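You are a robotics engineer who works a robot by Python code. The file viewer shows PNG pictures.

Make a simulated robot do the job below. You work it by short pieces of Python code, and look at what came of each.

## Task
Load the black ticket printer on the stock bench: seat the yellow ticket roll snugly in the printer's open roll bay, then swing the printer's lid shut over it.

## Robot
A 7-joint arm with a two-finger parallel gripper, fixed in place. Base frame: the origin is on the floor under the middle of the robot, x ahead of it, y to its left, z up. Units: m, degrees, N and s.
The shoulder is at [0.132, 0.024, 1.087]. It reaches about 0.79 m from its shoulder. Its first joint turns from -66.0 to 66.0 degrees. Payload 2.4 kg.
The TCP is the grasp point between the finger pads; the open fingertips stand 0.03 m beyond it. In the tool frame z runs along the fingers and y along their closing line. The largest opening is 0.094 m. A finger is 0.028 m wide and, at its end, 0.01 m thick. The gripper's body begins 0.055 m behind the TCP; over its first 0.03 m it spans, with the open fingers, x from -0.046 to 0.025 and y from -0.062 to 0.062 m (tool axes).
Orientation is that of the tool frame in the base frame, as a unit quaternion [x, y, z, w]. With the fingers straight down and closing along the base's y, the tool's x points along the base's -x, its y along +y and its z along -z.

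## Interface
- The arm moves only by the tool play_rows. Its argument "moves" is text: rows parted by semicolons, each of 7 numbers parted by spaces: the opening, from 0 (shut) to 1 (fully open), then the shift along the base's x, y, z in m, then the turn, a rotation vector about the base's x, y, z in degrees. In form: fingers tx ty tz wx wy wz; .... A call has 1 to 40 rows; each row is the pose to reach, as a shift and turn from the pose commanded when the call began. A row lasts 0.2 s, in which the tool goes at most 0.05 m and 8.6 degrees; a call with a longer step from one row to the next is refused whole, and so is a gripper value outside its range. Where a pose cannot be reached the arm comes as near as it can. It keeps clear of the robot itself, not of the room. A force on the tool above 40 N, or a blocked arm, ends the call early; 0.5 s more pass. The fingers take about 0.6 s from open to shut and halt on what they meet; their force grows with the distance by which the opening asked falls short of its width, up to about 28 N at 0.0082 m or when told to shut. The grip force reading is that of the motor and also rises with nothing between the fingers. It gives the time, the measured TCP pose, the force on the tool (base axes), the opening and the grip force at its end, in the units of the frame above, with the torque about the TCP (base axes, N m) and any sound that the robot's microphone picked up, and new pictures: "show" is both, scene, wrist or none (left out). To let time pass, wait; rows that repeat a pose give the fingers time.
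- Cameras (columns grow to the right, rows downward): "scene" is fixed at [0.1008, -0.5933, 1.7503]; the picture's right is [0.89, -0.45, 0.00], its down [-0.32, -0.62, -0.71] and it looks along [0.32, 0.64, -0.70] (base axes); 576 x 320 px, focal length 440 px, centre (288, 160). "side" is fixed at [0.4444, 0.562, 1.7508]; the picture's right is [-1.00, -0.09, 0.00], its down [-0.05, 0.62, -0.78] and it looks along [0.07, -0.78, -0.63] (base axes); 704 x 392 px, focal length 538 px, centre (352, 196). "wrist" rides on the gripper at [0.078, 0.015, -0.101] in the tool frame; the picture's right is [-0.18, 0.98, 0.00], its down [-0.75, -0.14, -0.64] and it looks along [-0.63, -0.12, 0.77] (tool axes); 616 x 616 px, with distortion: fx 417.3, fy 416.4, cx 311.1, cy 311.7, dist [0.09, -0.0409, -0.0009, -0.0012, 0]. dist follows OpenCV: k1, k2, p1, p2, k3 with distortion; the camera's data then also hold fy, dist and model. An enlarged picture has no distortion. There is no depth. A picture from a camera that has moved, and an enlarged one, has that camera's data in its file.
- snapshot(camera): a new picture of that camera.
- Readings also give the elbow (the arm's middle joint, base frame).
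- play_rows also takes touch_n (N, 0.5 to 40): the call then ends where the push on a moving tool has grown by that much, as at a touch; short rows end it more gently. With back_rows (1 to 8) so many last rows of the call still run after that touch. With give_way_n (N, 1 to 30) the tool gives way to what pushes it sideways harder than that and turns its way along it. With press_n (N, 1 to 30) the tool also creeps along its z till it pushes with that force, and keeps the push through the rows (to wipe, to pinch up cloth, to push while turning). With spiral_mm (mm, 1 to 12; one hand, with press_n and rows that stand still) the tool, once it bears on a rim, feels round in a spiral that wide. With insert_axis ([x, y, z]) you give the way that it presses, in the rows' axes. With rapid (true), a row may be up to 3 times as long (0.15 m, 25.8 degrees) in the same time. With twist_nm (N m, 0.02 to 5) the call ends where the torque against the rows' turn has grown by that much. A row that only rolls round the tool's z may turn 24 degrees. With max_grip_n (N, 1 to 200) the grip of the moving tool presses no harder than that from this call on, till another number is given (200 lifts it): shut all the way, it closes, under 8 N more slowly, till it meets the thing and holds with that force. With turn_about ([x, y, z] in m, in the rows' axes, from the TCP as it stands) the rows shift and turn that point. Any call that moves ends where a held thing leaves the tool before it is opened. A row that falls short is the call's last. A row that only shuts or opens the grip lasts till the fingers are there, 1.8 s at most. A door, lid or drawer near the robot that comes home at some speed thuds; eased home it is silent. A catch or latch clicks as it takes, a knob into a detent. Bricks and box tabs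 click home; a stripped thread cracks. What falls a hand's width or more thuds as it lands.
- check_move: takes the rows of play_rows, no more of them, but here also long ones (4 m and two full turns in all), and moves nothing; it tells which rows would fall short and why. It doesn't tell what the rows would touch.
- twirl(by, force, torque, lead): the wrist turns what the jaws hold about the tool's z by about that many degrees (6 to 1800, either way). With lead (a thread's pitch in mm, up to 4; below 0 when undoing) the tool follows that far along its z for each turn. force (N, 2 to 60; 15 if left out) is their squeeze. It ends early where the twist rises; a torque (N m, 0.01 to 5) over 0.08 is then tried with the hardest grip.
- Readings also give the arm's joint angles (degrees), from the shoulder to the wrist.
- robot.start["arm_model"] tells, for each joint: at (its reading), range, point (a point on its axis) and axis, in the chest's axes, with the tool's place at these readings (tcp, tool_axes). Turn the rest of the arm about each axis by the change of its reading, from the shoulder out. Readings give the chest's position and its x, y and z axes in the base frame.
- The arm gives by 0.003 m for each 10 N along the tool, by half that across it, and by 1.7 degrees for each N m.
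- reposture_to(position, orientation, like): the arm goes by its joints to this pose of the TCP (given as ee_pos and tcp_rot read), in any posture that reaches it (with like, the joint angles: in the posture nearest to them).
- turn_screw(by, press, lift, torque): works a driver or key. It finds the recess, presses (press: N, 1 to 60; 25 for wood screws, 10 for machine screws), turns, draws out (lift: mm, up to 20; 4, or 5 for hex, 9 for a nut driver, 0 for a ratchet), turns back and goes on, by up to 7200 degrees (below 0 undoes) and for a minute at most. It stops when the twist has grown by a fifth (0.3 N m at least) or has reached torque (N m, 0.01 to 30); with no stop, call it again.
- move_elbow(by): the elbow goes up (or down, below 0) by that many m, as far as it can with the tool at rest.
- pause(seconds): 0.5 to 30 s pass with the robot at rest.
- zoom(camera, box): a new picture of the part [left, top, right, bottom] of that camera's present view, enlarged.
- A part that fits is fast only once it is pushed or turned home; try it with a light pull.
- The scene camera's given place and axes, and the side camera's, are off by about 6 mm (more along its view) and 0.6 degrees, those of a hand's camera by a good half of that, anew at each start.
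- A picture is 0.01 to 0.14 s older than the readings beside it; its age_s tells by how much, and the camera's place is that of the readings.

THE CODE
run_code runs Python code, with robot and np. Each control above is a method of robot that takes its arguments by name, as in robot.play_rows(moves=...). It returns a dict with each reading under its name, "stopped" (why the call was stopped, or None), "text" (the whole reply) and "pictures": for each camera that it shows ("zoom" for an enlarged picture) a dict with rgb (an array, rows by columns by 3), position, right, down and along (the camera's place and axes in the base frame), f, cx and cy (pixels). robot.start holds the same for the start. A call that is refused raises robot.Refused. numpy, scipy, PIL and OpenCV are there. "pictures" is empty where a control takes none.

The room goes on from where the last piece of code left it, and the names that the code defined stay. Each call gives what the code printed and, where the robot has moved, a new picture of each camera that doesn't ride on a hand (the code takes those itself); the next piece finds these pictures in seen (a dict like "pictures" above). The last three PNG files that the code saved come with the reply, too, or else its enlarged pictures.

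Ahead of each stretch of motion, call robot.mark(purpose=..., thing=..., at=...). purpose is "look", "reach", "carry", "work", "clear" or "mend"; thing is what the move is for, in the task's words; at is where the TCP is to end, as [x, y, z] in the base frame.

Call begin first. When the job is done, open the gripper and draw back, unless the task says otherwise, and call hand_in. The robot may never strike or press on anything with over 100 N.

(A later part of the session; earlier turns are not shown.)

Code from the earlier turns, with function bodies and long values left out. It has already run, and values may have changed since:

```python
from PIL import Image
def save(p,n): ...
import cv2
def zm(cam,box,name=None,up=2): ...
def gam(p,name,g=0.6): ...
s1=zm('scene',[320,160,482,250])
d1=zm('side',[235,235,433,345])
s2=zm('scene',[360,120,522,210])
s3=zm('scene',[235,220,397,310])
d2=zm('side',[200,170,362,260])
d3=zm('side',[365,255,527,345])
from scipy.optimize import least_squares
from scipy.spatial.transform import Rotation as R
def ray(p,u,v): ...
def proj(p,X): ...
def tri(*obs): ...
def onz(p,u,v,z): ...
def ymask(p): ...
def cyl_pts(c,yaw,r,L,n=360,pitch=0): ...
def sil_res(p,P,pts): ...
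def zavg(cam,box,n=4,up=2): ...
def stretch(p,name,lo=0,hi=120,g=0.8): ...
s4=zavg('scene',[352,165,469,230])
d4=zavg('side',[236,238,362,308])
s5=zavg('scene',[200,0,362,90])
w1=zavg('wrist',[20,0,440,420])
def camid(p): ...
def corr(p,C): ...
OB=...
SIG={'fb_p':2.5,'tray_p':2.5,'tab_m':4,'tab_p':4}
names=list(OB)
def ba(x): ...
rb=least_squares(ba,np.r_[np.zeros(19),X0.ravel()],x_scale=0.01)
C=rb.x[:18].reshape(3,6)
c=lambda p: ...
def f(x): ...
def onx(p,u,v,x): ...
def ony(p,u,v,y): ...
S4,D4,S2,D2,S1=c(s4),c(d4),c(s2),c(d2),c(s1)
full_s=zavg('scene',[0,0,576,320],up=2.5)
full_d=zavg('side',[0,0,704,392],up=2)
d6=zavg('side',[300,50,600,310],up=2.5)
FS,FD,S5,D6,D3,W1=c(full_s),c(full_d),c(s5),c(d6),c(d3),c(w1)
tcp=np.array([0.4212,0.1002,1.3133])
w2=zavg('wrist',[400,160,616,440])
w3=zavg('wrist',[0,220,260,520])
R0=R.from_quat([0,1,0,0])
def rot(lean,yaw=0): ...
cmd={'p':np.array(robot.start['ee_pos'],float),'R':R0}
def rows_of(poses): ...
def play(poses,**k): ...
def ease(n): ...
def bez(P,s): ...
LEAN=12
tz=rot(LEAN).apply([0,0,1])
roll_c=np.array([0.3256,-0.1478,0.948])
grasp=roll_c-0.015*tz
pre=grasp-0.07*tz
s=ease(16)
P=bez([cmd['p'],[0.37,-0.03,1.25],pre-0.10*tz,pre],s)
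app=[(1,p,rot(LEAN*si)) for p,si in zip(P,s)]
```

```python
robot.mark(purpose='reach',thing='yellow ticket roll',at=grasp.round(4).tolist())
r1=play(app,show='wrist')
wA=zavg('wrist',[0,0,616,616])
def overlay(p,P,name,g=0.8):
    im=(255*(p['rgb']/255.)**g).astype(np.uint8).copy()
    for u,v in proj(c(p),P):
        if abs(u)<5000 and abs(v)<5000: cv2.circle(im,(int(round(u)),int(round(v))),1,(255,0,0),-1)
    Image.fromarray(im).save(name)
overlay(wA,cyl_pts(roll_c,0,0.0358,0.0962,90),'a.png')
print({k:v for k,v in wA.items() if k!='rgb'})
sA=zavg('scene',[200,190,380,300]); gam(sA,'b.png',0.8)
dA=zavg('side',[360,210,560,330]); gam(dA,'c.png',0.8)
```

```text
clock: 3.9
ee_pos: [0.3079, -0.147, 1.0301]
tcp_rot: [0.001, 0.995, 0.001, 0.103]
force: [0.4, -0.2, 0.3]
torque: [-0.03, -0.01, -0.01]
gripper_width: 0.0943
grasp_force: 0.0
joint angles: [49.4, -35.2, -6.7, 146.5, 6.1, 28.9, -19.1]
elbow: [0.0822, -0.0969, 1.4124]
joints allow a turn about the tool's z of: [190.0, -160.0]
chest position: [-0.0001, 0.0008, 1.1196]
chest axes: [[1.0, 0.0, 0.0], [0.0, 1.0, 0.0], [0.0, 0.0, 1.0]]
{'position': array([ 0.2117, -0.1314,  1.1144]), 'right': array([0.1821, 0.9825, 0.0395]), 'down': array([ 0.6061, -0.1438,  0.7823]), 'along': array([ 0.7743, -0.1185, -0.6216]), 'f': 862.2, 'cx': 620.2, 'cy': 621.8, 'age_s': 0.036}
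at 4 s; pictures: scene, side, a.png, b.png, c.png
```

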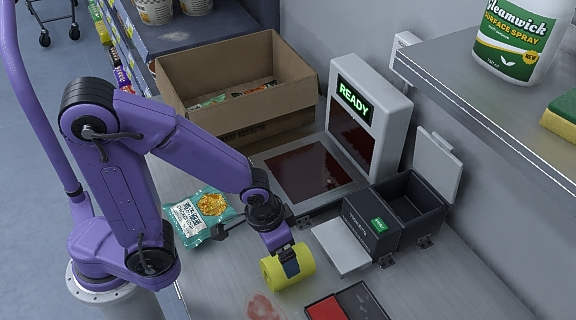

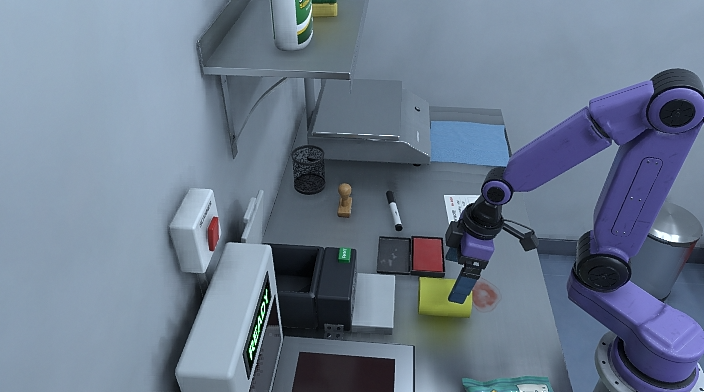

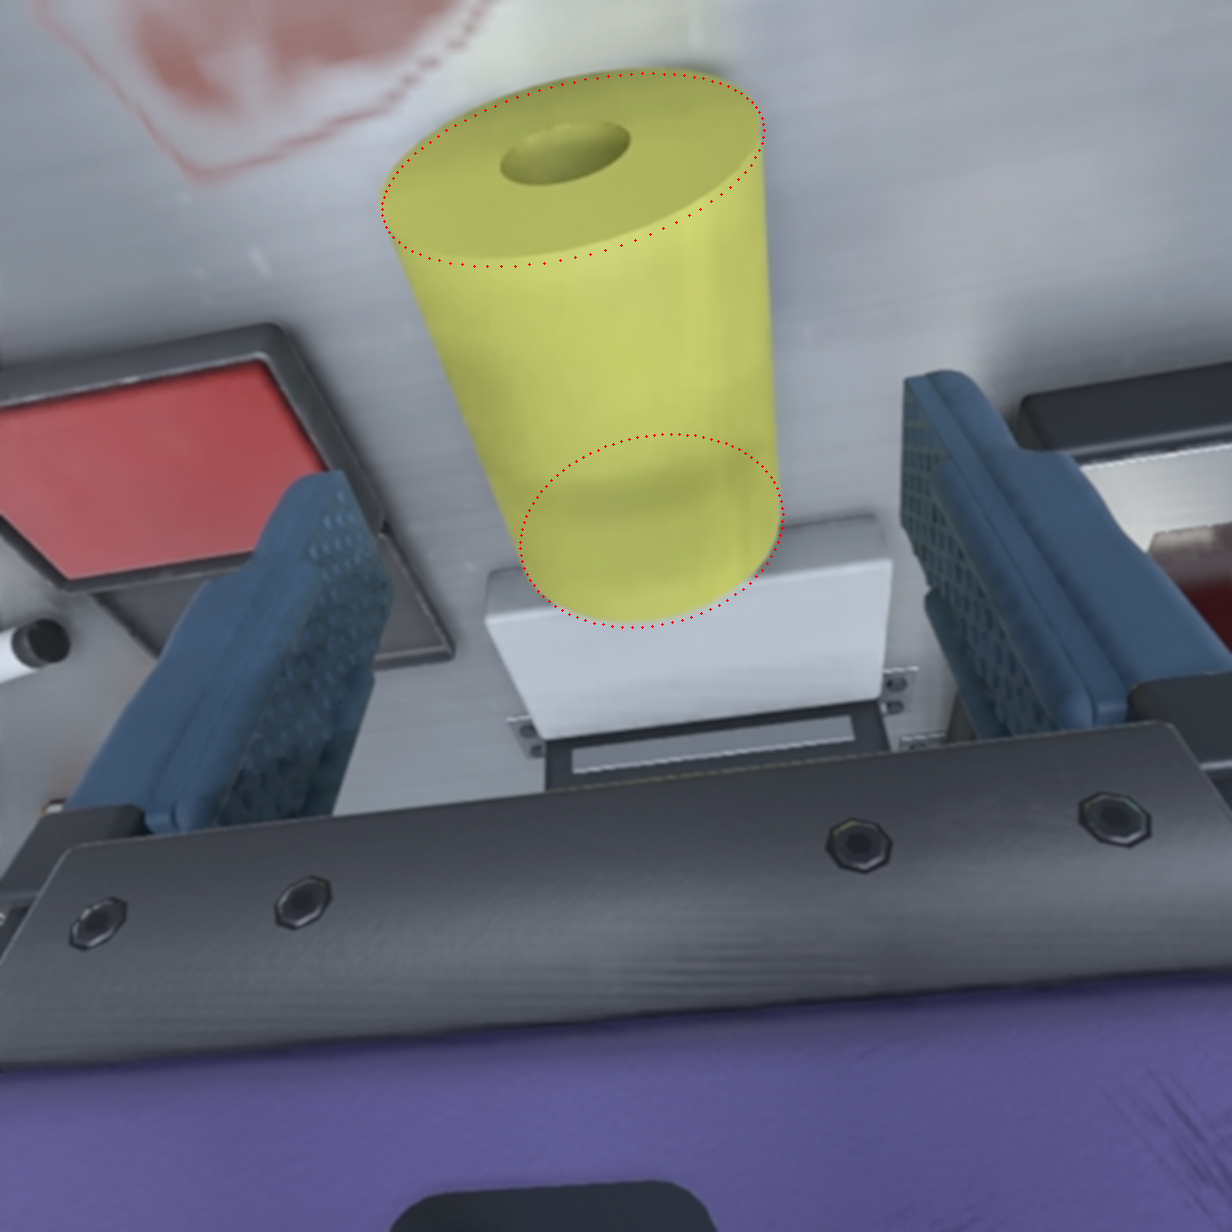

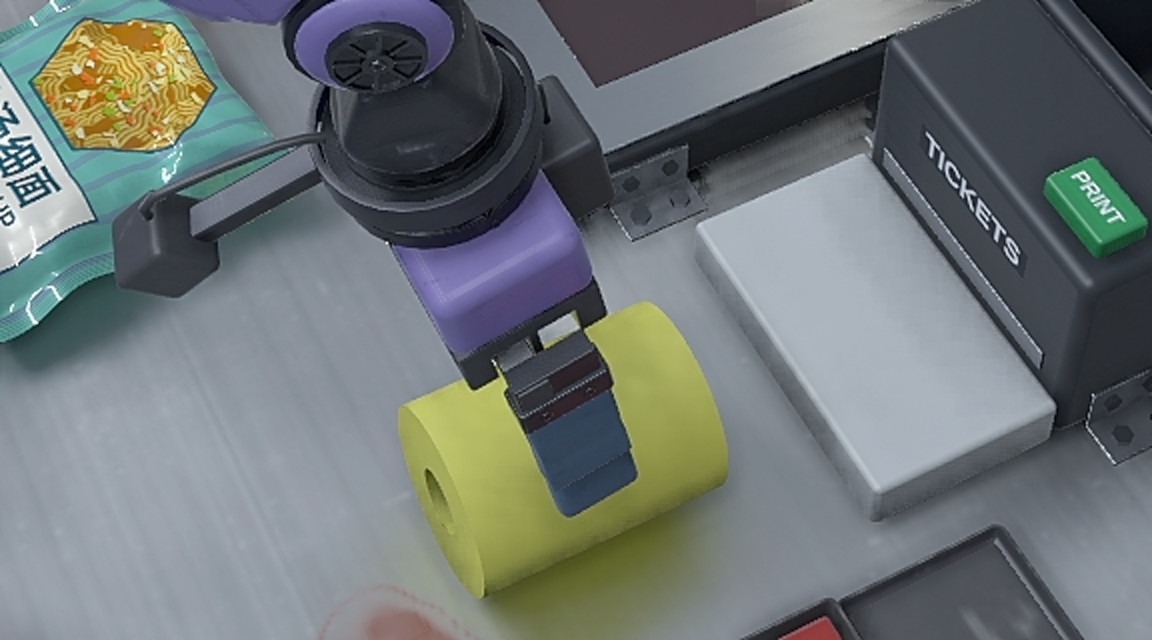

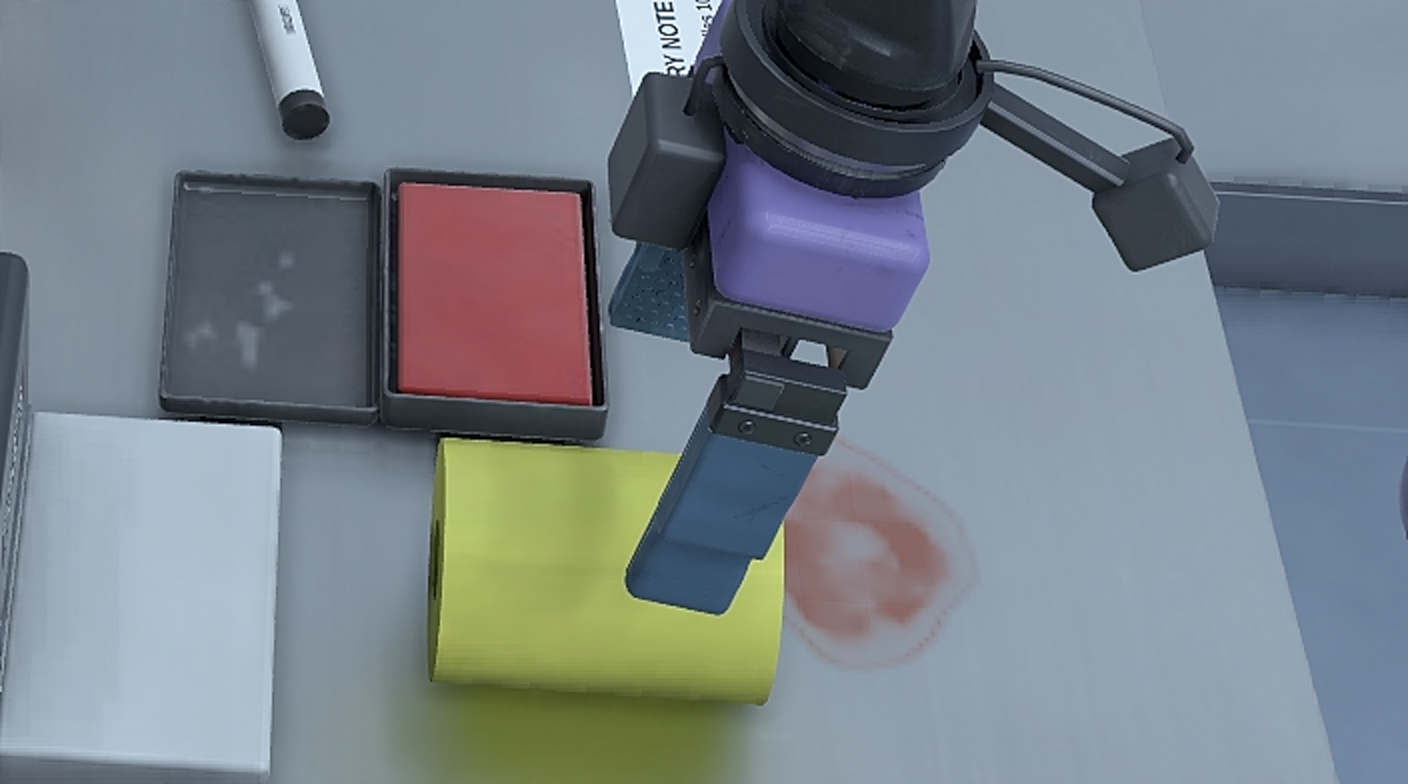

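```python
def T(r): return np.array(r['ee_pos']),R.from_quat(r['tcp_rot'])
def tool_on_y(p,u,v,r,y):
    t,Rr=T(r); o,d=ray(c(p),u,v); o=Rr.inv().apply(o-t); d=Rr.inv().apply(d)
    return (o+d*(y-o[1])/d[1]).round(4)
st=robot.start
print('scene',tool_on_y(s5,594,261,st,-.0625),tool_on_y(s5,646,248,st,-.0625),'|',tool_on_y(sA,547,414,r1,-.0625),tool_on_y(sA,590,391,r1,-.0625))
print('side',tool_on_y(d1,1162,138,st,.0625),tool_on_y(d1,1266,144,st,.0625),'|',tool_on_y(dA,746,427,r1,.0625),tool_on_y(dA,803,439,r1,.0625))
WA=c(wA)
print('slot',onx(WA,573,773,0.501),onx(WA,855,739,0.501),'tray',onz(WA,489,620,0.934),onz(WA,891,561,0.934))
print(r1['ee_pos'],r1['tcp_rot'])
dn=[(1,pre+(grasp+[-0.0005,0,0]-pre)*si,rot(LEAN)) for si in ease(6)]
print(robot.check_move(moves=rows_of(dn))['text'])
```

```text
scene [ 0.0067 -0.0625 -0.048 ] [-0.0078 -0.0625 -0.0479] | [ 0.0078 -0.0625 -0.0544] [-0.0069 -0.0625 -0.0535]
side [-0.0078  0.0625 -0.0476] [ 0.0071  0.0625 -0.0476] | [-0.0065  0.0625 -0.0479] [ 0.0088  0.0625 -0.0479]
slot [ 0.501  -0.1978  0.9501] [ 0.501  -0.0894  0.9504] tray [ 0.4213 -0.2082  0.934 ] [ 0.4211 -0.0772  0.934 ]
[0.3079, -0.147, 1.0301] [0.001, 0.995, 0.001, 0.103]
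every row is in reach
at 4 s; pictures: scene, side
```

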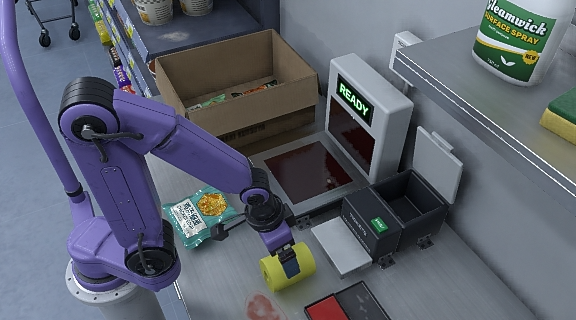

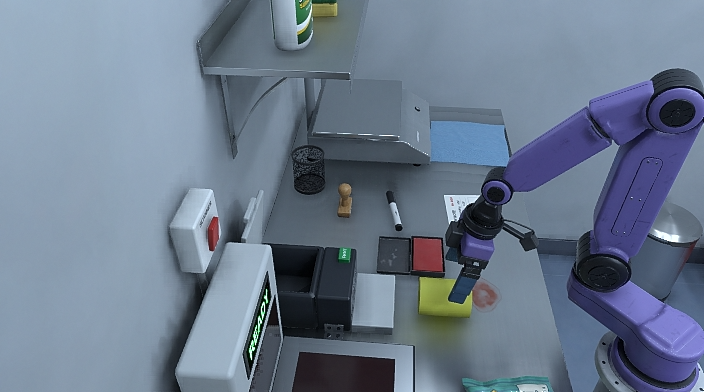

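```python
sB=zavg('scene',[250,232,348,286]); stretch(sB,'a.png',0,140)
wB=zavg('wrist',[225,210,475,410]); gam(wB,'b.png',0.8)
print({k:v for k,v in sB.items() if k in('f','cx','cy')},{k:v for k,v in wB.items() if k in('f','cx','cy')})
```

```text
{'f': 5167.6, 'cx': 446.6, 'cy': -843.8} {'f': 2075.0, 'cx': 425.8, 'cy': 623.8}
at 4 s; pictures: a.png, b.png
```

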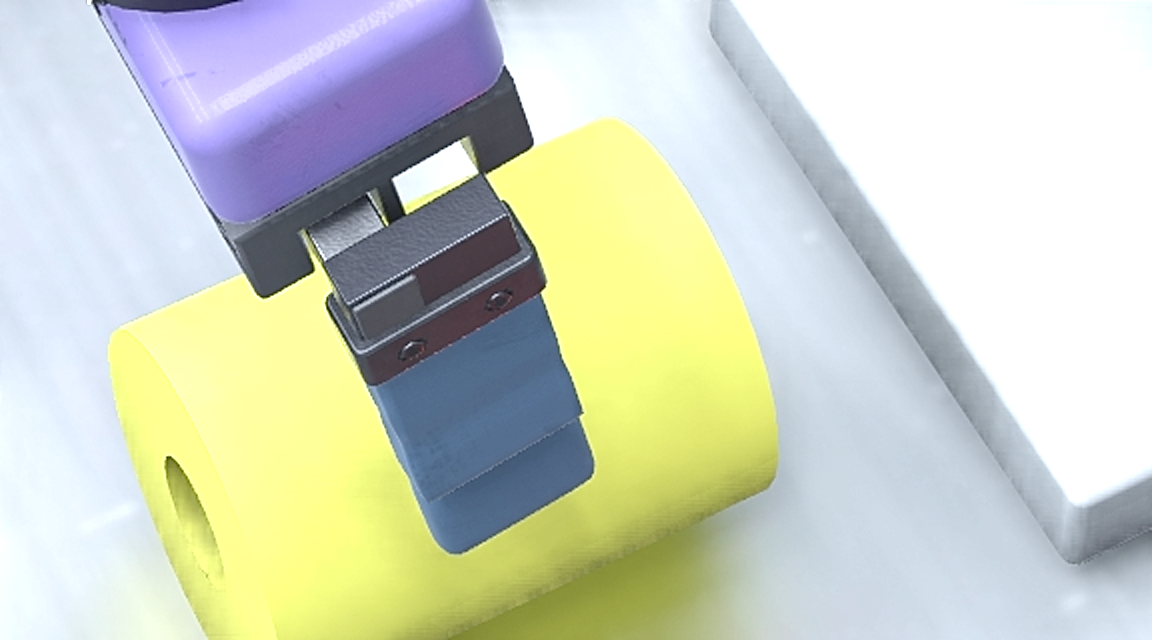

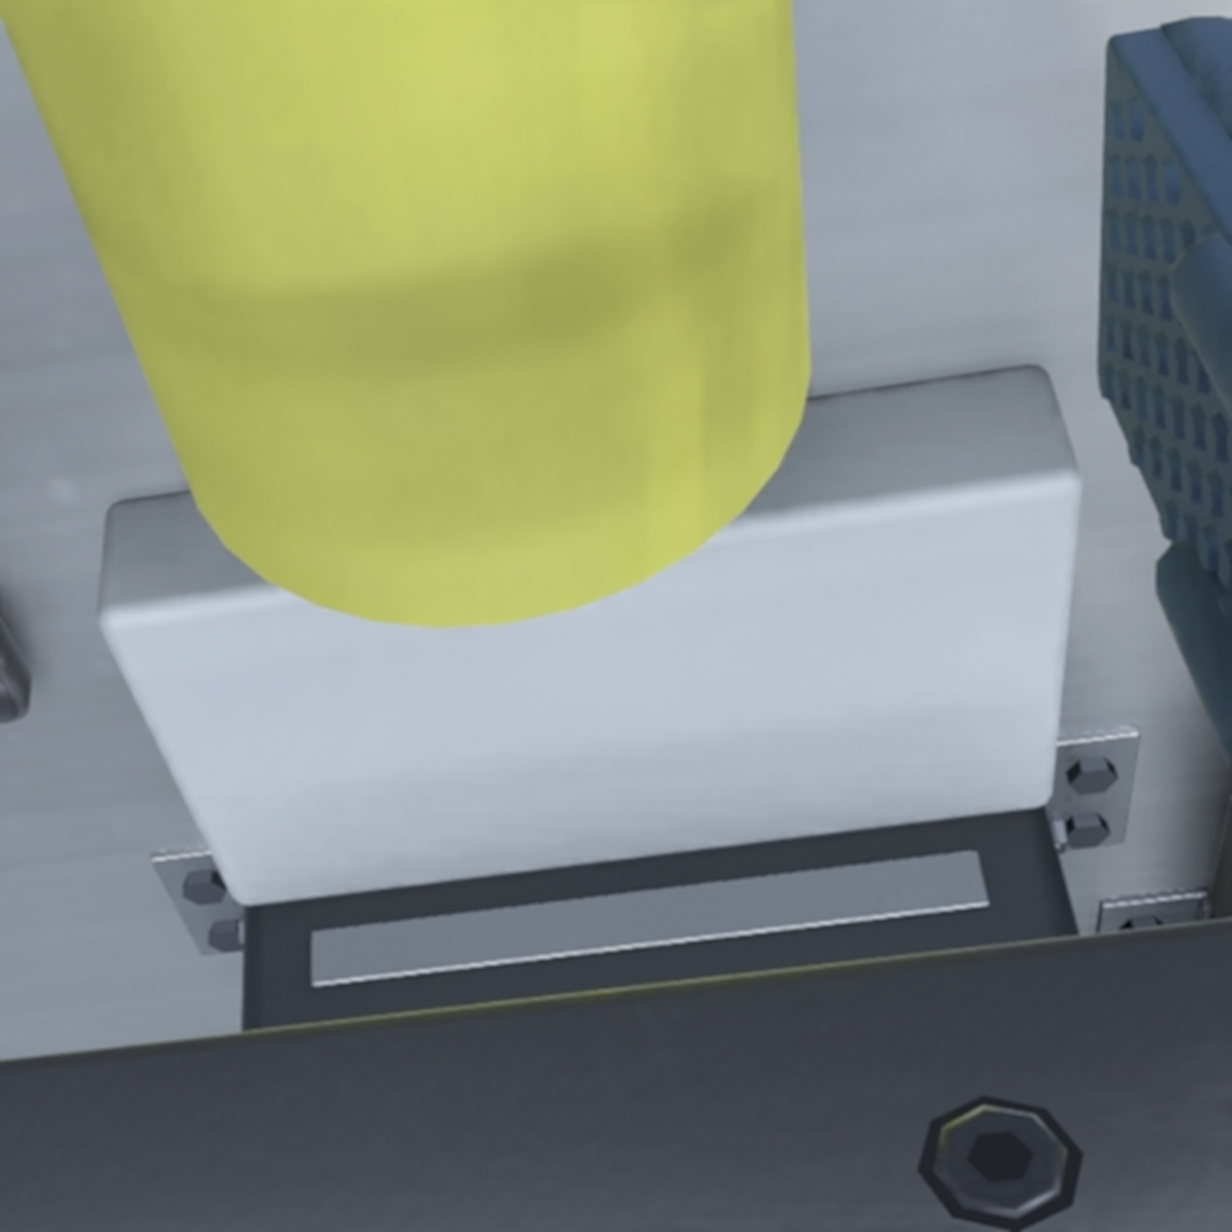

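```python
OB['boltA'].append((wB,1093,780)); OB['boltB'].append((wB,1086,834))
OB['boltE']=[(wB,203,891),(s3,1058,318)]; OB['boltF']=[(wB,227,939),(s3,1107,294)]
OB['tray_p'].append((wB,1072,482)); OB['tray_m']=[(wB,110,621),(s3,760,385),(dA,277,431),(w1,22,350)]; SIG['tray_m']=2
OB['slot_m']=[(wB,312,986),(s3,960,219),(w1,137,562)]; OB['slot_p']=[(wB,988,904),(s1,164,397),(w1,401,515)]
OB['hole']=[(wA,565,152),(s3,224,403)]
POSES=[st,r1]
# tool-fixed points: function of params q=(bx,by_off,bz, rx,ra,rb,rz), width
def tp(name,q,w):
    k=name.split(':')
    if k[0]=='cl': return np.array([int(k[1])*q[0],int(k[2])*(w/2+q[1]),q[2]])
    if k[0]=='ra': return np.array([q[3],int(k[1])*q[4],q[6]])
    if k[0]=='rb': return np.array([q[3],int(k[1])*q[5],q[6]])
TO=[('cl:1:-1',0,s5,594,261),('cl:-1:-1',0,s5,646,248),('cl:-1:1',0,d1,1162,138),('cl:1:1',0,d1,1266,144),
('cl:1:-1',1,sB,412,350),('cl:-1:-1',1,sB,499,300),('cl:-1:1',1,dA,746,427),('cl:1:1',1,dA,803,439),
('ra:-1',1,wA,98,923),('rb:-1',1,wA,303,902),('rb:1',1,wA,859,845),('ra:1',1,wA,1116,818),
('ra:-1',0,s5,488,178),('rb:-1',0,s5,457,147),('rb:1',0,s5,387,76),('ra:1',0,s5,360,49)]
q0=np.array([0.0073,0.0155,-0.048,0.0245,0.04,0.024,-0.066]); qs=np.array([.002,.001,.002,.001,.005,.005,.005])
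def run_ba():
    global names,C,rb,XB,QB
    names=list(OB); X0=np.array([tri(*[(c(p),u,v) for p,u,v in OB[n]])[0] for n in names])
    def ba2(x):
        q=x[-7:]; Cc=x[:18].reshape(3,6); r=list(ba(x[:-7]))+list((q-q0)/qs)
        for n,i,p,u,v in TO:
            t,Rr=T(POSES[i]); P=t+Rr.apply(tp(n,q,POSES[i]['gripper_width']))
            k=corr(p,Cc); dist=np.linalg.norm(P-k['position'])
            r+=list((proj(k,P)[0]-[u,v])/p['f']*dist/(0.0003 if camid(p)==2 else 0.0008))
        return np.array(r)
    rb=least_squares(ba2,np.r_[C.ravel(),0,X0.ravel(),q0],x_scale=0.01)
    C=rb.x[:18].reshape(3,6); QB=rb.x[-7:]
    print(rb.cost,len(rb.fun)-len(rb.x)); print((C[:,:3]*1000).round(1),np.degrees(C[:,3:]).round(2),'yaw',np.degrees(rb.x[18]),QB.round(4)); print(rb.fun[-2*len(TO):].round(1))
    XB=dict(zip(names,rb.x[19:-7].reshape(-1,3)))
    for n in names[12:]: print(n,XB[n].round(4))
run_ba()
def bay():
  S4,D4=c(s4),c(d4)
  for z in (1.005,1.003,1.001,0.999):
    print('z',z,' back',onz(S4,850,362,z)[0],' left',onz(S4,573,87,z)[1],onz(S4,375,178,z)[1],' right',onz(D4,900,151,z)[1],' front',onz(D4,908,170,z)[0],onz(S4,505,563,z)[0],' -y sil',onz(S4,540,565,z)[1],onz(D4,900,94,z)[1],' +y sil',onz(D4,800,612,z)[1],onz(S4,200,192,z)[1],'back outer',onz(S4,940,390,z)[0])
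bay()
r=least_squares(f,[0.33,-0.14,0.945,0,0.036,0.1,0],x_scale=[.01]*7,jac=lambda x:np.stack([(f(x+e*1e-4)-f(x-e*1e-4))/2e-4 for e in np.eye(7)],1))
np.set_printoptions(suppress=True); print('roll',r.x.round(4),np.degrees(r.x[3]))
overlay(wA,cyl_pts(r.x[:3],r.x[3],r.x[4],r.x[5],90),'a.png')
```

```text
26.931800925578756 126
[[-2.5  0.7 -0.8]
 [ 5.1 -2.2  1.3]
 [-2.  -1.8 -2.6]] [[-0.13  0.21  0.2 ]
 [ 0.18 -0.32 -0.02]
 [ 0.15  0.13 -0.25]] yaw -0.007788799756352417 [ 0.0075  0.0156 -0.0484  0.0242  0.0401  0.022  -0.0642]
[-0.9  0.  -0.4 -0.2  0.2  0.1  0.3  0.2  0.6  0.3  0.5  0.4  0.  -0.4
 -0.4 -0.5 -0.1  0.4  0.2  0.1  0.  -0.4 -0.4 -0.4  0.4 -0.1  0.4 -0.1
 -0.2 -0.2 -0.7 -0.6]
boltA [ 0.5242 -0.0645  0.9151]
boltB [ 0.5424 -0.0646  0.9151]
boltC [ 0.4126 -0.0514  0.9151]
boltD [ 0.4307 -0.0516  0.9151]
print_I [ 0.5237 -0.1843  1.0145]
fb_p [ 0.5054 -0.0801  1.0032]
tray_p [ 0.423  -0.0782  0.9324]
tab_m [ 0.6845 -0.1727  1.1489]
tab_p [ 0.6841 -0.1169  1.1495]
boltE [ 0.524  -0.2236  0.9146]
boltF [ 0.5425 -0.2237  0.9144]
tray_m [ 0.4236 -0.2094  0.9321]
slot_m [ 0.4997 -0.1982  0.951 ]
slot_p [ 0.5007 -0.0902  0.9497]
hole [ 0.2775 -0.1494  0.9449]
z 1.005  back 0.68  left -0.092 -0.0943  right -0.1936  front 0.5779 0.5762  -y sil -0.2019 -0.208  +y sil -0.0866 -0.0792 back outer 0.6923
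z 1.003  back 0.6815  left -0.0907 -0.0929  right -0.1957  front 0.5783 0.5775  -y sil -0.2008 -0.21  +y sil -0.0883 -0.0778 back outer 0.6939
z 1.001  back 0.6831  left -0.0893 -0.0916  right -0.1977  front 0.5787 0.5788  -y sil -0.1998 -0.2121  +y sil -0.09 -0.0764 back outer 0.6955
z 0.999  back 0.6846  left -0.088 -0.0902  right -0.1997  front 0.579 0.5801  -y sil -0.1987 -0.2141  +y sil -0.0918 -0.0751 back outer 0.6971
roll [ 0.3262 -0.1492  0.9459  0.0015  0.0359  0.0967 -0.0002] 0.08571285852104085
at 4 s; pictures: a.png
```

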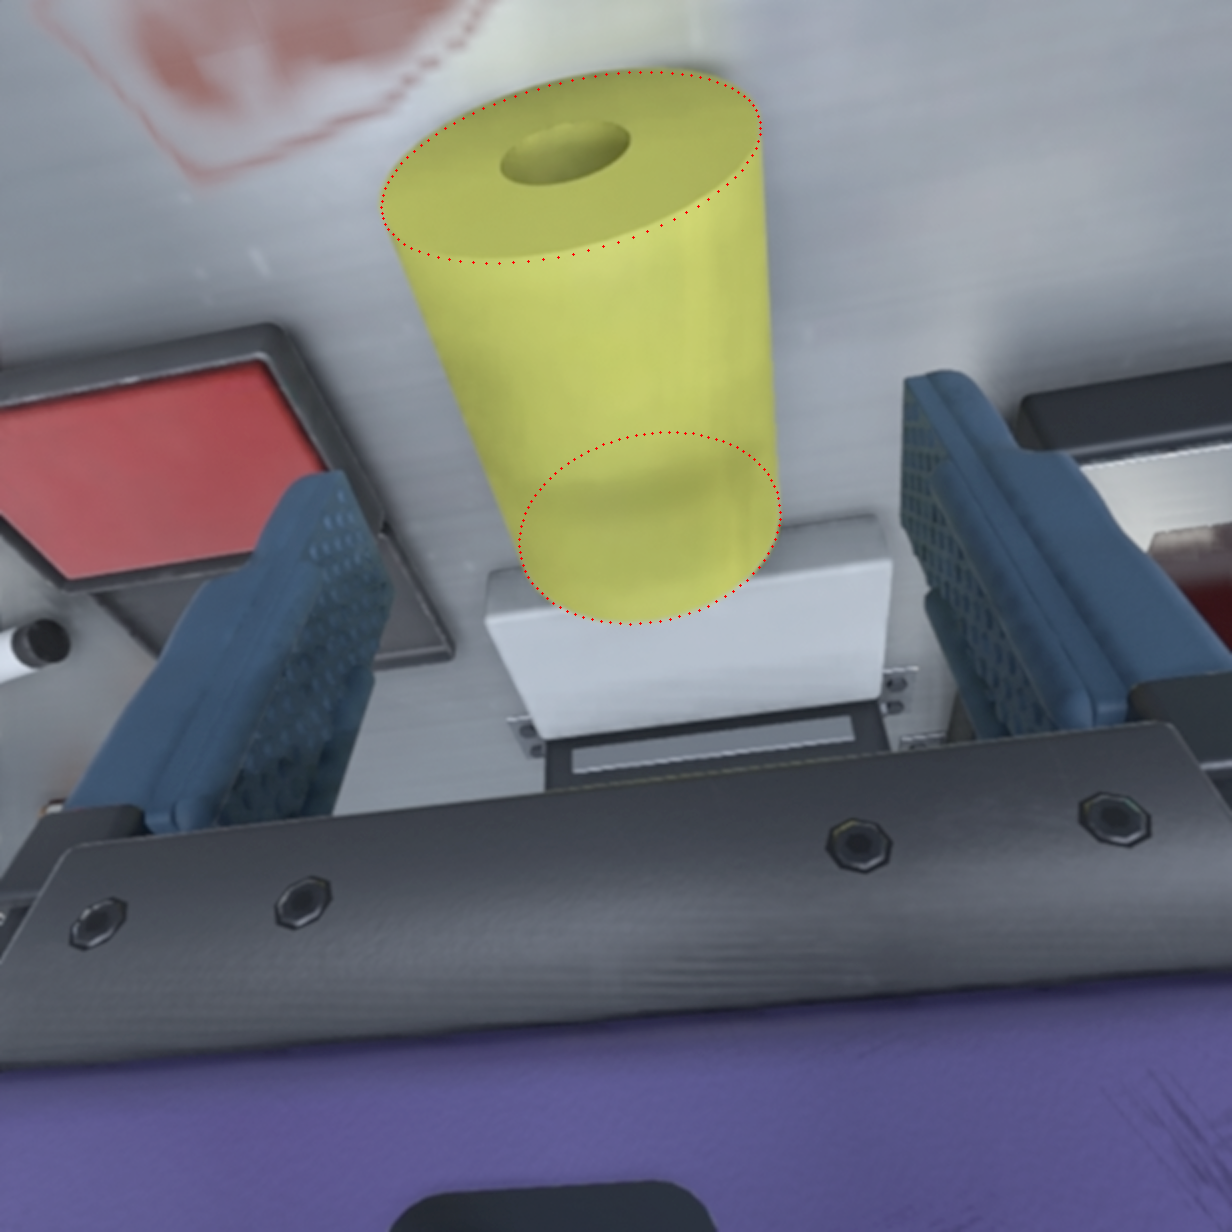

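```python
roll_c=np.array([0.3258,-0.1492,0.9456])
grasp=roll_c-0.016*tz
robot.mark(purpose='reach',thing='yellow ticket roll',at=grasp.round(4).tolist())
p0=cmd['p'].copy()
dn=[(1,p0+(grasp-p0)*si,rot(LEAN)) for si in ease(6)]
r2=play(dn+[(0.6,grasp,rot(LEAN))])
wC=zavg('wrist',[0,0,616,616]); overlay(wC,cyl_pts(roll_c,0,0.036,0.0964,90),'a.png')
```

```text
clock: 6.2
ee_pos: [0.324, -0.1512, 0.9619]
tcp_rot: [0.0, 0.994, -0.002, 0.107]
force: [0.5, -0.7, 0.3]
torque: [0.03, 0.04, 0.03]
gripper_width: 0.0726
grasp_force: 28.0
joint angles: [56.9, -46.5, 13.4, 146.1, 13.7, 8.7, -23.8]
elbow: [0.1661, -0.1295, 1.3974]
joints allow a turn about the tool's z of: [200.0, -160.0]
chest position: [-0.0001, 0.0008, 1.1196]
chest axes: [[1.0, 0.0, 0.0], [0.0, 1.0, 0.0], [0.0, 0.0, 1.0]]
at 6 s; pictures: scene, side, a.png
```

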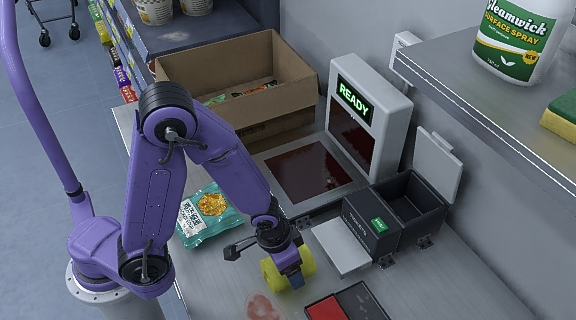

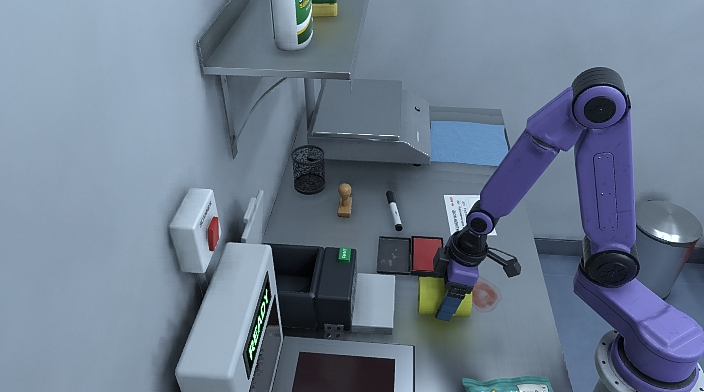

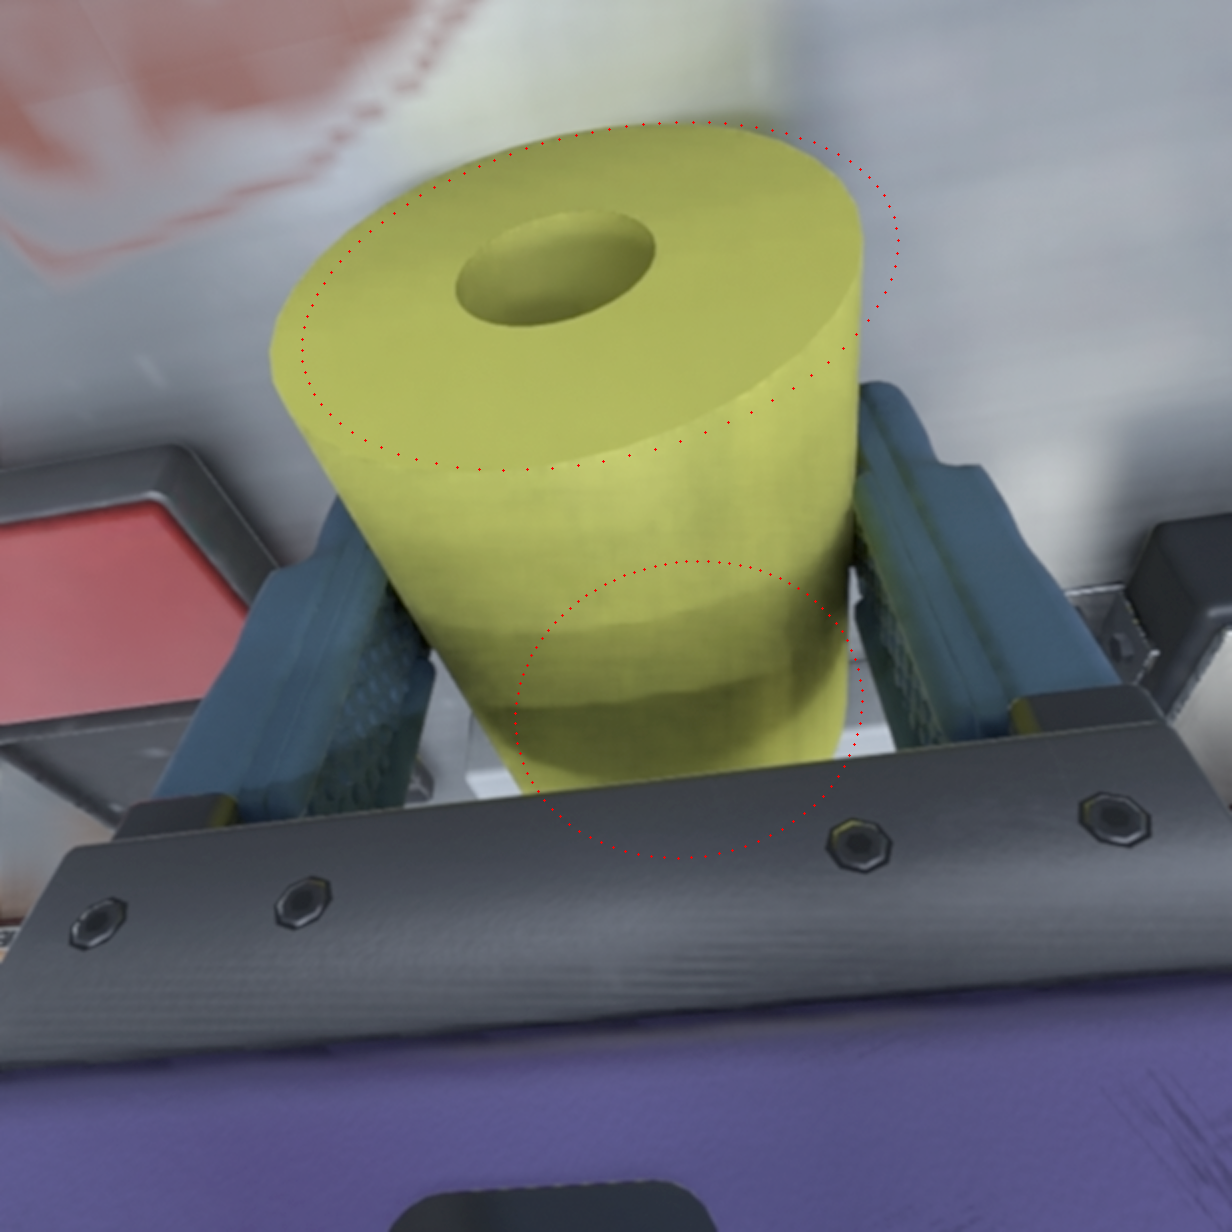

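```python
t2,R2=T(r2)
rc_now=np.array([0.3258,-0.1520,0.9456]); rc_tool=R2.inv().apply(rc_now-t2); print(rc_tool)
off=rot(LEAN).apply([rc_tool[0],0,rc_tool[2]]); print(off)
bay_c=np.array([0.631,-0.1442,0.956])
above=np.array([0.625,-0.1442,1.057])-off
p0=cmd['p'].copy()
s=ease(18); P=bez([p0,p0+[0.0,0,0.13],[0.40,-0.146,1.125],[0.55,-0.1442,1.10],above],s)
print(np.c_[P+off].round(3), np.linalg.norm(np.diff(P,axis=0),axis=1).max())
car=[(0.6,p,rot(LEAN)) for p in P]
print(robot.check_move(moves=rows_of(car))['text'])
robot.mark(purpose='carry',thing='yellow ticket roll',at=(bay_c-off).round(4).tolist())
r3=play(car); print(above)
wD=zavg('wrist',[0,0,616,616]); gam(wD,'a.png',0.7)
sD=zavg('scene',[330,150,492,240]); gam(sD,'b.png',0.65)
dD=zavg('side',[220,190,418,300]); gam(dD,'c.png',0.65)
```

```text
[ 0.00171062 -0.00073438  0.01631271]
[ 0.00171836  0.         -0.0163119 ]
[[ 0.324 -0.149  0.948]
 [ 0.324 -0.149  0.957]
 [ 0.326 -0.149  0.971]
 [ 0.329 -0.149  0.99 ]
 [ 0.336 -0.149  1.013]
 [ 0.349 -0.148  1.037]
 [ 0.371 -0.148  1.059]
 [ 0.401 -0.147  1.073]
 [ 0.433 -0.146  1.081]
 [ 0.467 -0.146  1.084]
 [ 0.5   -0.145  1.083]
 [ 0.53  -0.145  1.08 ]
 [ 0.558 -0.145  1.075]
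 [ 0.581 -0.144  1.07 ]
 [ 0.6   -0.144  1.065]
 [ 0.614 -0.144  1.061]
 [ 0.622 -0.144  1.058]
 [ 0.625 -0.144  1.057]] 0.03381230214972754
every row is in reach
clock: 10.2
ee_pos: [0.6251, -0.1458, 1.0728]
tcp_rot: [0.0, 0.995, -0.001, 0.104]
force: [-0.1, 0.5, -2.8]
torque: [0.05, 0.03, -0.02]
gripper_width: 0.0726
grasp_force: 28.2
joint angles: [31.6, -22.7, 40.9, 66.8, 2.0, 60.4, -9.8]
elbow: [0.3215, -0.1025, 1.3233]
joints allow a turn about the tool's z of: [190.0, -160.0]
chest position: [-0.0001, 0.0008, 1.1196]
chest axes: [[1.0, 0.0, 0.0], [0.0, 1.0, 0.0], [0.0, 0.0, 1.0]]
[ 0.62328164 -0.1442      1.0733119 ]
at 10 s; pictures: scene, side, a.png, b.png, c.png
```

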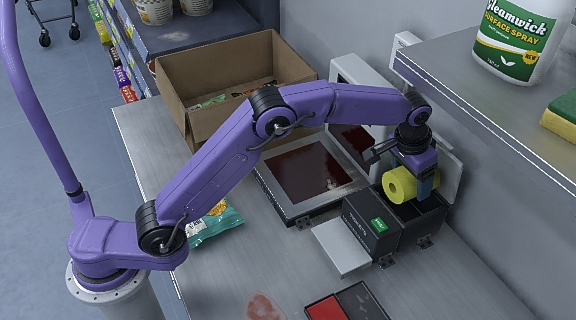

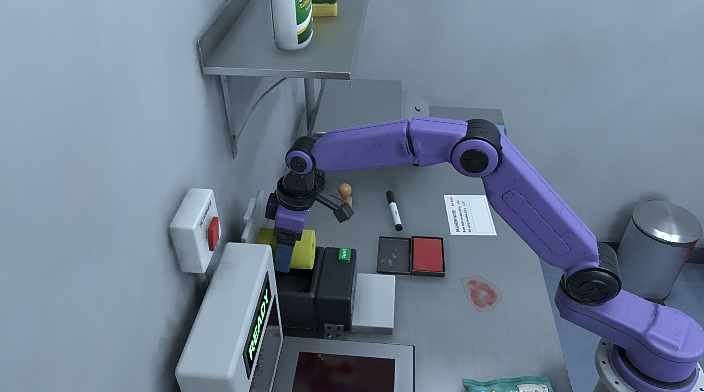

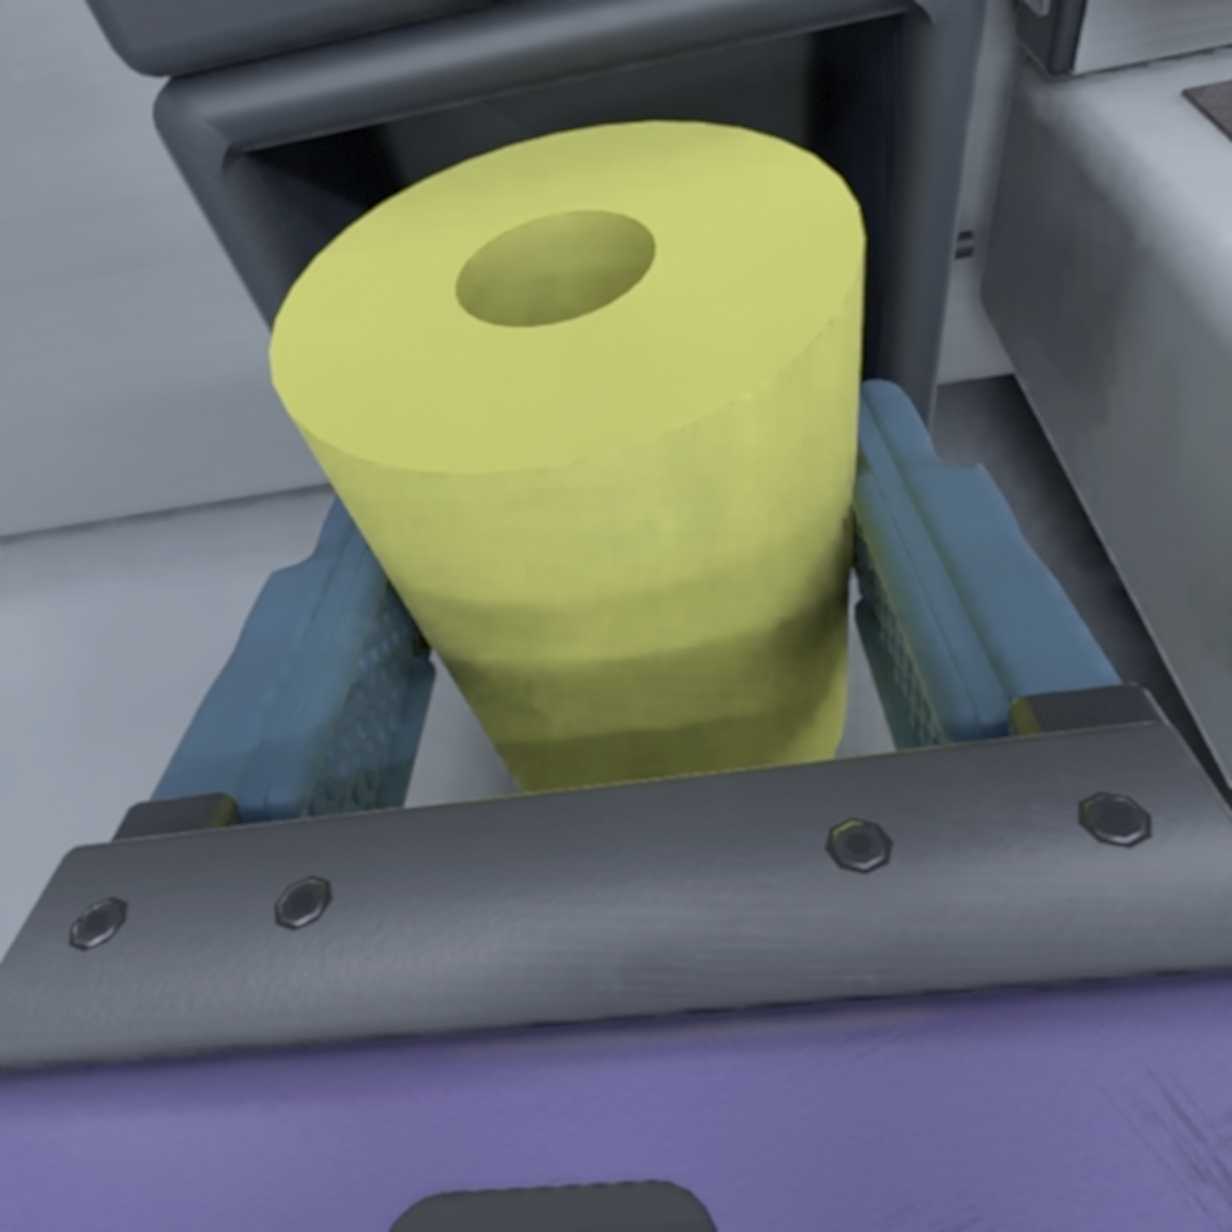

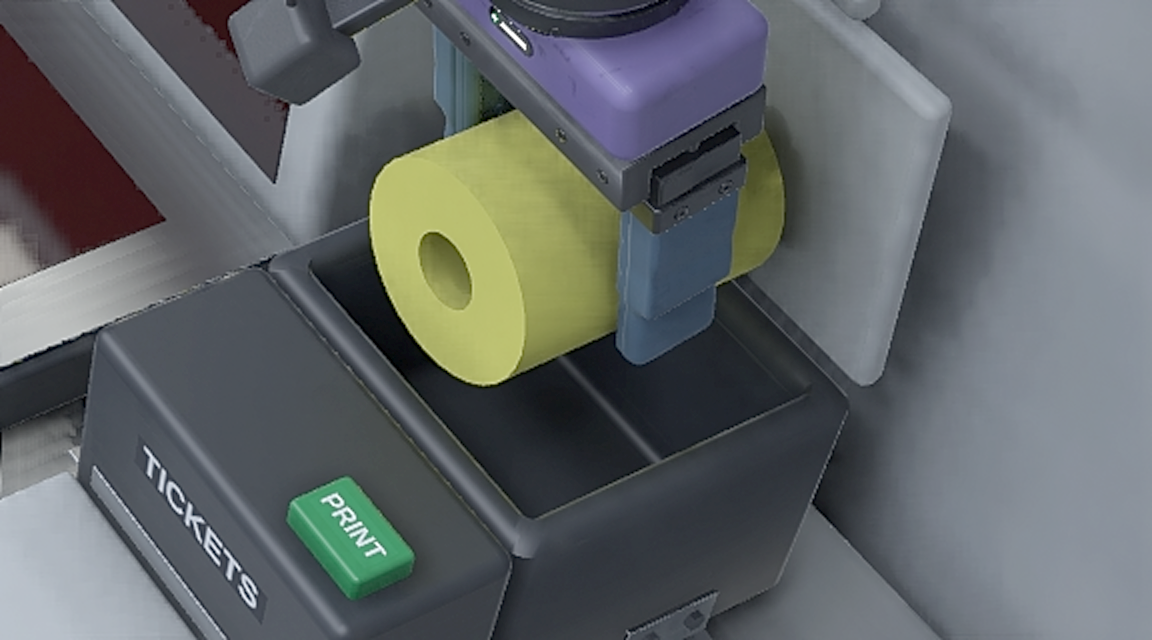

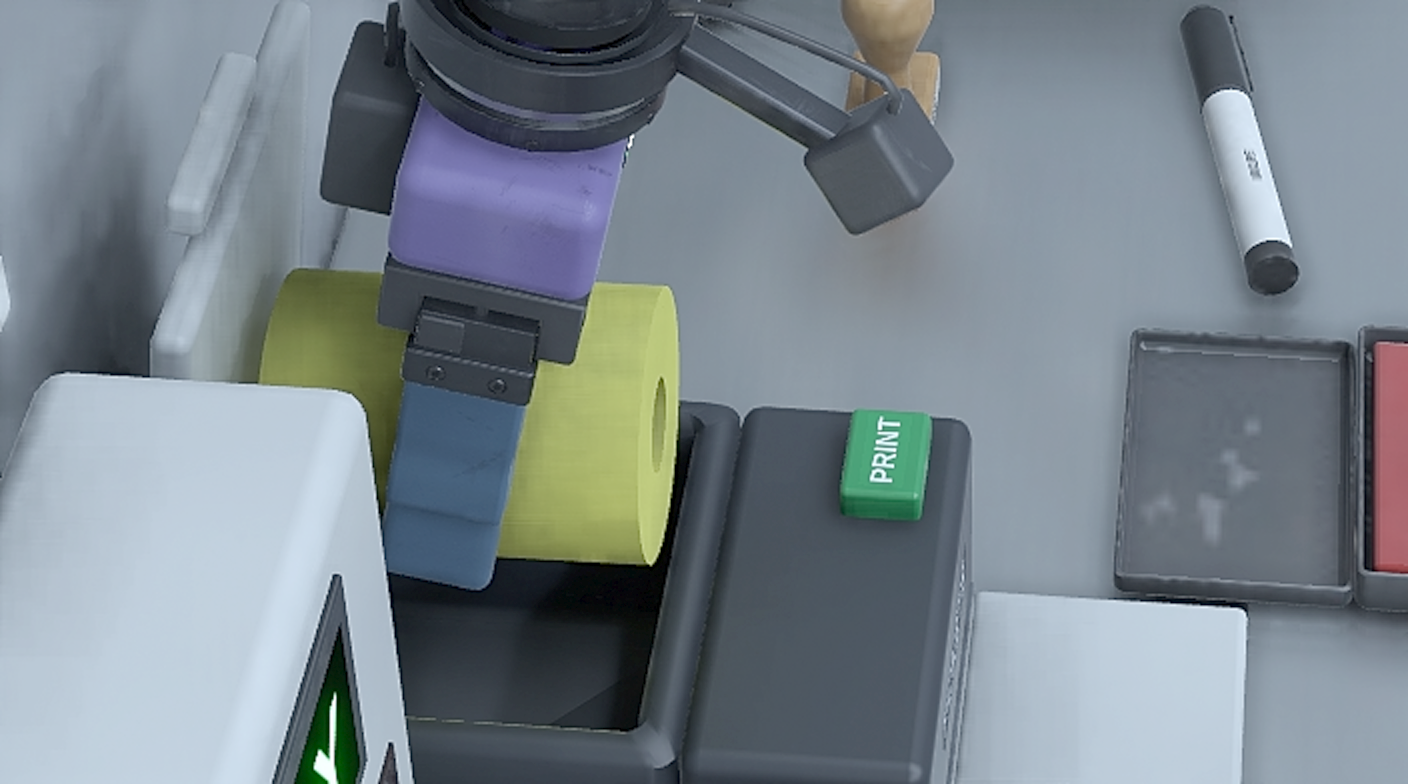

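```python
POSES+= [r2,r3]
TO+=[('cl:1:-1',3,sD,682,214),('cl:-1:-1',3,sD,726,188),('cl:-1:1',3,dD,435,373),('cl:1:1',3,dD,498,386),('ra:-1',3,sD,602,176),('rb:-1',3,sD,561,135),('rb:1',3,sD,465,38)]
OB['hole2']=[(wD,556,266),(sD,445,270),(dD,659,423)]
run_ba(); bay()
WD=c(wD)
for z in(1.005,1.003,1.001):
    print(z,'front sil',onz(WD,260,149,z),onz(WD,880,20,z),'outer -y',onz(WD,165,145,z),onz(WD,268,328,z),'outer +y',onz(WD,980,30,z),onz(WD,935,420,z),'mitre',onz(WD,232,152,z),onz(WD,915,8,z))
sil_sD=[(371,220),(380,175),(402,155),(460,133),(515,112),(385,290),(420,350),(465,381),(495,385),(560,357),(612,334),(745,273),(775,255),(785,210),(775,155)]
sil_dD=[(300,269),(370,272),(600,282),(668,286),(677,330),(679,410),(673,490),(660,555),(648,565),(510,558),(262,370),(272,320),(285,283)]
sil_wD=[(270,355),(300,277),(400,192),(540,136),(680,121),(800,150),(857,205),(865,260),(860,370),(335,487),(480,720),(520,785),(845,700),(838,750)]
def f2(x):
    P=cyl_pts(x[:3],x[3],x[4],x[5],pitch=x[6])
    return np.r_[sil_res(c(sD),P,sil_sD),sil_res(c(dD),P,sil_dD),0.4*np.array(sil_res(c(wD),P,sil_wD))]
r=least_squares(f2,[0.627,-0.146,1.056,0,0.036,0.096,0],x_scale=[.01]*7,jac=lambda x:np.stack([(f2(x+e*1e-4)-f2(x-e*1e-4))/2e-4 for e in np.eye(7)],1))
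print('roll',r.x.round(4),np.degrees(r.x[[3,6]]),r.fun.round(1))
print('finger outer',[ (R.from_quat(r3['tcp_rot']).inv().apply(np.array(o+d*((0.013-R.from_quat(r3['tcp_rot']).inv().apply(o-r3['ee_pos'])[0])/R.from_quat(r3['tcp_rot']).inv().apply(d)[0]))-r3['ee_pos'])).round(4) for o,d in [ray(WD,*uv) for uv in[(272,574),(978,466),(152,798),(1120,683)]]])
```

```text
41.48575422969461 143
[[-4.7  0.5 -2.6]
 [ 5.3 -2.3 -0.2]
 [-2.1 -1.3 -2.3]] [[-0.15  0.39  0.18]
 [ 0.23 -0.34  0.09]
 [ 0.1   0.05 -0.22]] yaw -0.06648150813723205 [ 0.0075  0.0154 -0.0487  0.0247  0.0393  0.0216 -0.0652]
[-1.1  0.2 -0.6 -0.   0.3  0.2  0.4  0.3  0.1 -0.6  0.  -0.6  0.4 -0.3
  0.  -0.3  0.2  0.4  0.1  0.2  0.2 -0.3 -0.4 -0.3 -0.7 -1.  -0.5 -0.7
 -0.8 -0.5 -1.  -0.6  0.5  0.5  0.6  0.6 -0.8 -0.1 -1.1 -0.1  1.3  1.1
  1.3  1.1  1.4  1.5]
boltA [ 0.5251 -0.0653  0.9153]
boltB [ 0.5433 -0.0654  0.9153]
boltC [ 0.4134 -0.0522  0.9153]
boltD [ 0.4314 -0.0525  0.9153]
print_I [ 0.5243 -0.1853  1.0148]
fb_p [ 0.5062 -0.0809  1.0034]
tray_p [ 0.4237 -0.0789  0.9326]
tab_m [ 0.6852 -0.1738  1.1498]
tab_p [ 0.6849 -0.1179  1.1503]
boltE [ 0.5249 -0.2246  0.9147]
boltF [ 0.5434 -0.2248  0.9146]
tray_m [ 0.4242 -0.2102  0.9323]
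slot_m [ 0.5004 -0.1992  0.9513]
slot_p [ 0.5014 -0.091   0.95  ]
hole [ 0.2781 -0.1499  0.9448]
hole2 [ 0.5783 -0.1449  1.0593]
z 1.005  back 0.6813  left -0.0928 -0.0951  right -0.1952  front 0.5788 0.5771  -y sil -0.2028 -0.2096  +y sil -0.0878 -0.08 back outer 0.6937
z 1.003  back 0.6829  left -0.0915 -0.0937  right -0.1972  front 0.5791 0.5784  -y sil -0.2018 -0.2116  +y sil -0.0895 -0.0786 back outer 0.6953
z 1.001  back 0.6844  left -0.0902 -0.0924  right -0.1992  front 0.5795 0.5797  -y sil -0.2007 -0.2137  +y sil -0.0913 -0.0772 back outer 0.6969
z 0.999  back 0.686  left -0.0888 -0.0911  right -0.2013  front 0.5799 0.581  -y sil -0.1997 -0.2158  +y sil -0.093 -0.0758 back outer 0.6985
1.005 front sil [ 0.5782 -0.1954  1.005 ] [ 0.5787 -0.0954  1.005 ] outer -y [ 0.5747 -0.2102  1.005 ] [ 0.609  -0.2103  1.005 ] outer +y [ 0.583  -0.0801  1.005 ] [ 0.6591 -0.0789  1.005 ] mitre [ 0.5778 -0.2001  1.005 ] [ 0.5781 -0.0903  1.005 ]
1.003 front sil [ 0.5789 -0.1963  1.003 ] [ 0.5794 -0.0949  1.003 ] outer -y [ 0.5753 -0.2112  1.003 ] [ 0.6101 -0.2114  1.003 ] outer +y [ 0.5837 -0.0795  1.003 ] [ 0.6608 -0.0783  1.003 ] mitre [ 0.5785 -0.2011  1.003 ] [ 0.5788 -0.0897  1.003 ]
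1.001 front sil [ 0.5796 -0.1971  1.001 ] [ 0.5802 -0.0944  1.001 ] outer -y [ 0.576  -0.2123  1.001 ] [ 0.6113 -0.2124  1.001 ] outer +y [ 0.5845 -0.0788  1.001 ] [ 0.6626 -0.0776  1.001 ] mitre [ 0.5791 -0.202   1.001 ] [ 0.5795 -0.0892  1.001 ]
roll [ 0.6268 -0.1449  1.058   0.0052  0.036   0.0967 -0.0116] [ 0.29909309 -0.66581403] [ 1.1  0.2 -2.5 -1.3 -0.2 -1.  -2.3  0.8 -0.5 -0.6 -0.5  2.  -2.9 -1.7
 -1.6 -0.6 -0.7 -0.9 -0.7  0.8 -0.1 -0.5 -1.2  0.   0.1  1.   1.6  0.9
  1.8  0.8  0.2 -0.2  0.   0.8  1.   0.8  0.7  2.3  2.3  2.1  0.7 -0.3]
finger outer [array([ 0.013 , -0.0511,  0.0023]), array([0.013 , 0.0519, 0.0023]), array([ 0.013 , -0.0517, -0.0398]), array([ 0.013 ,  0.0524, -0.0404])]
at 10 s; pictures: none, as the robot has not moved
```

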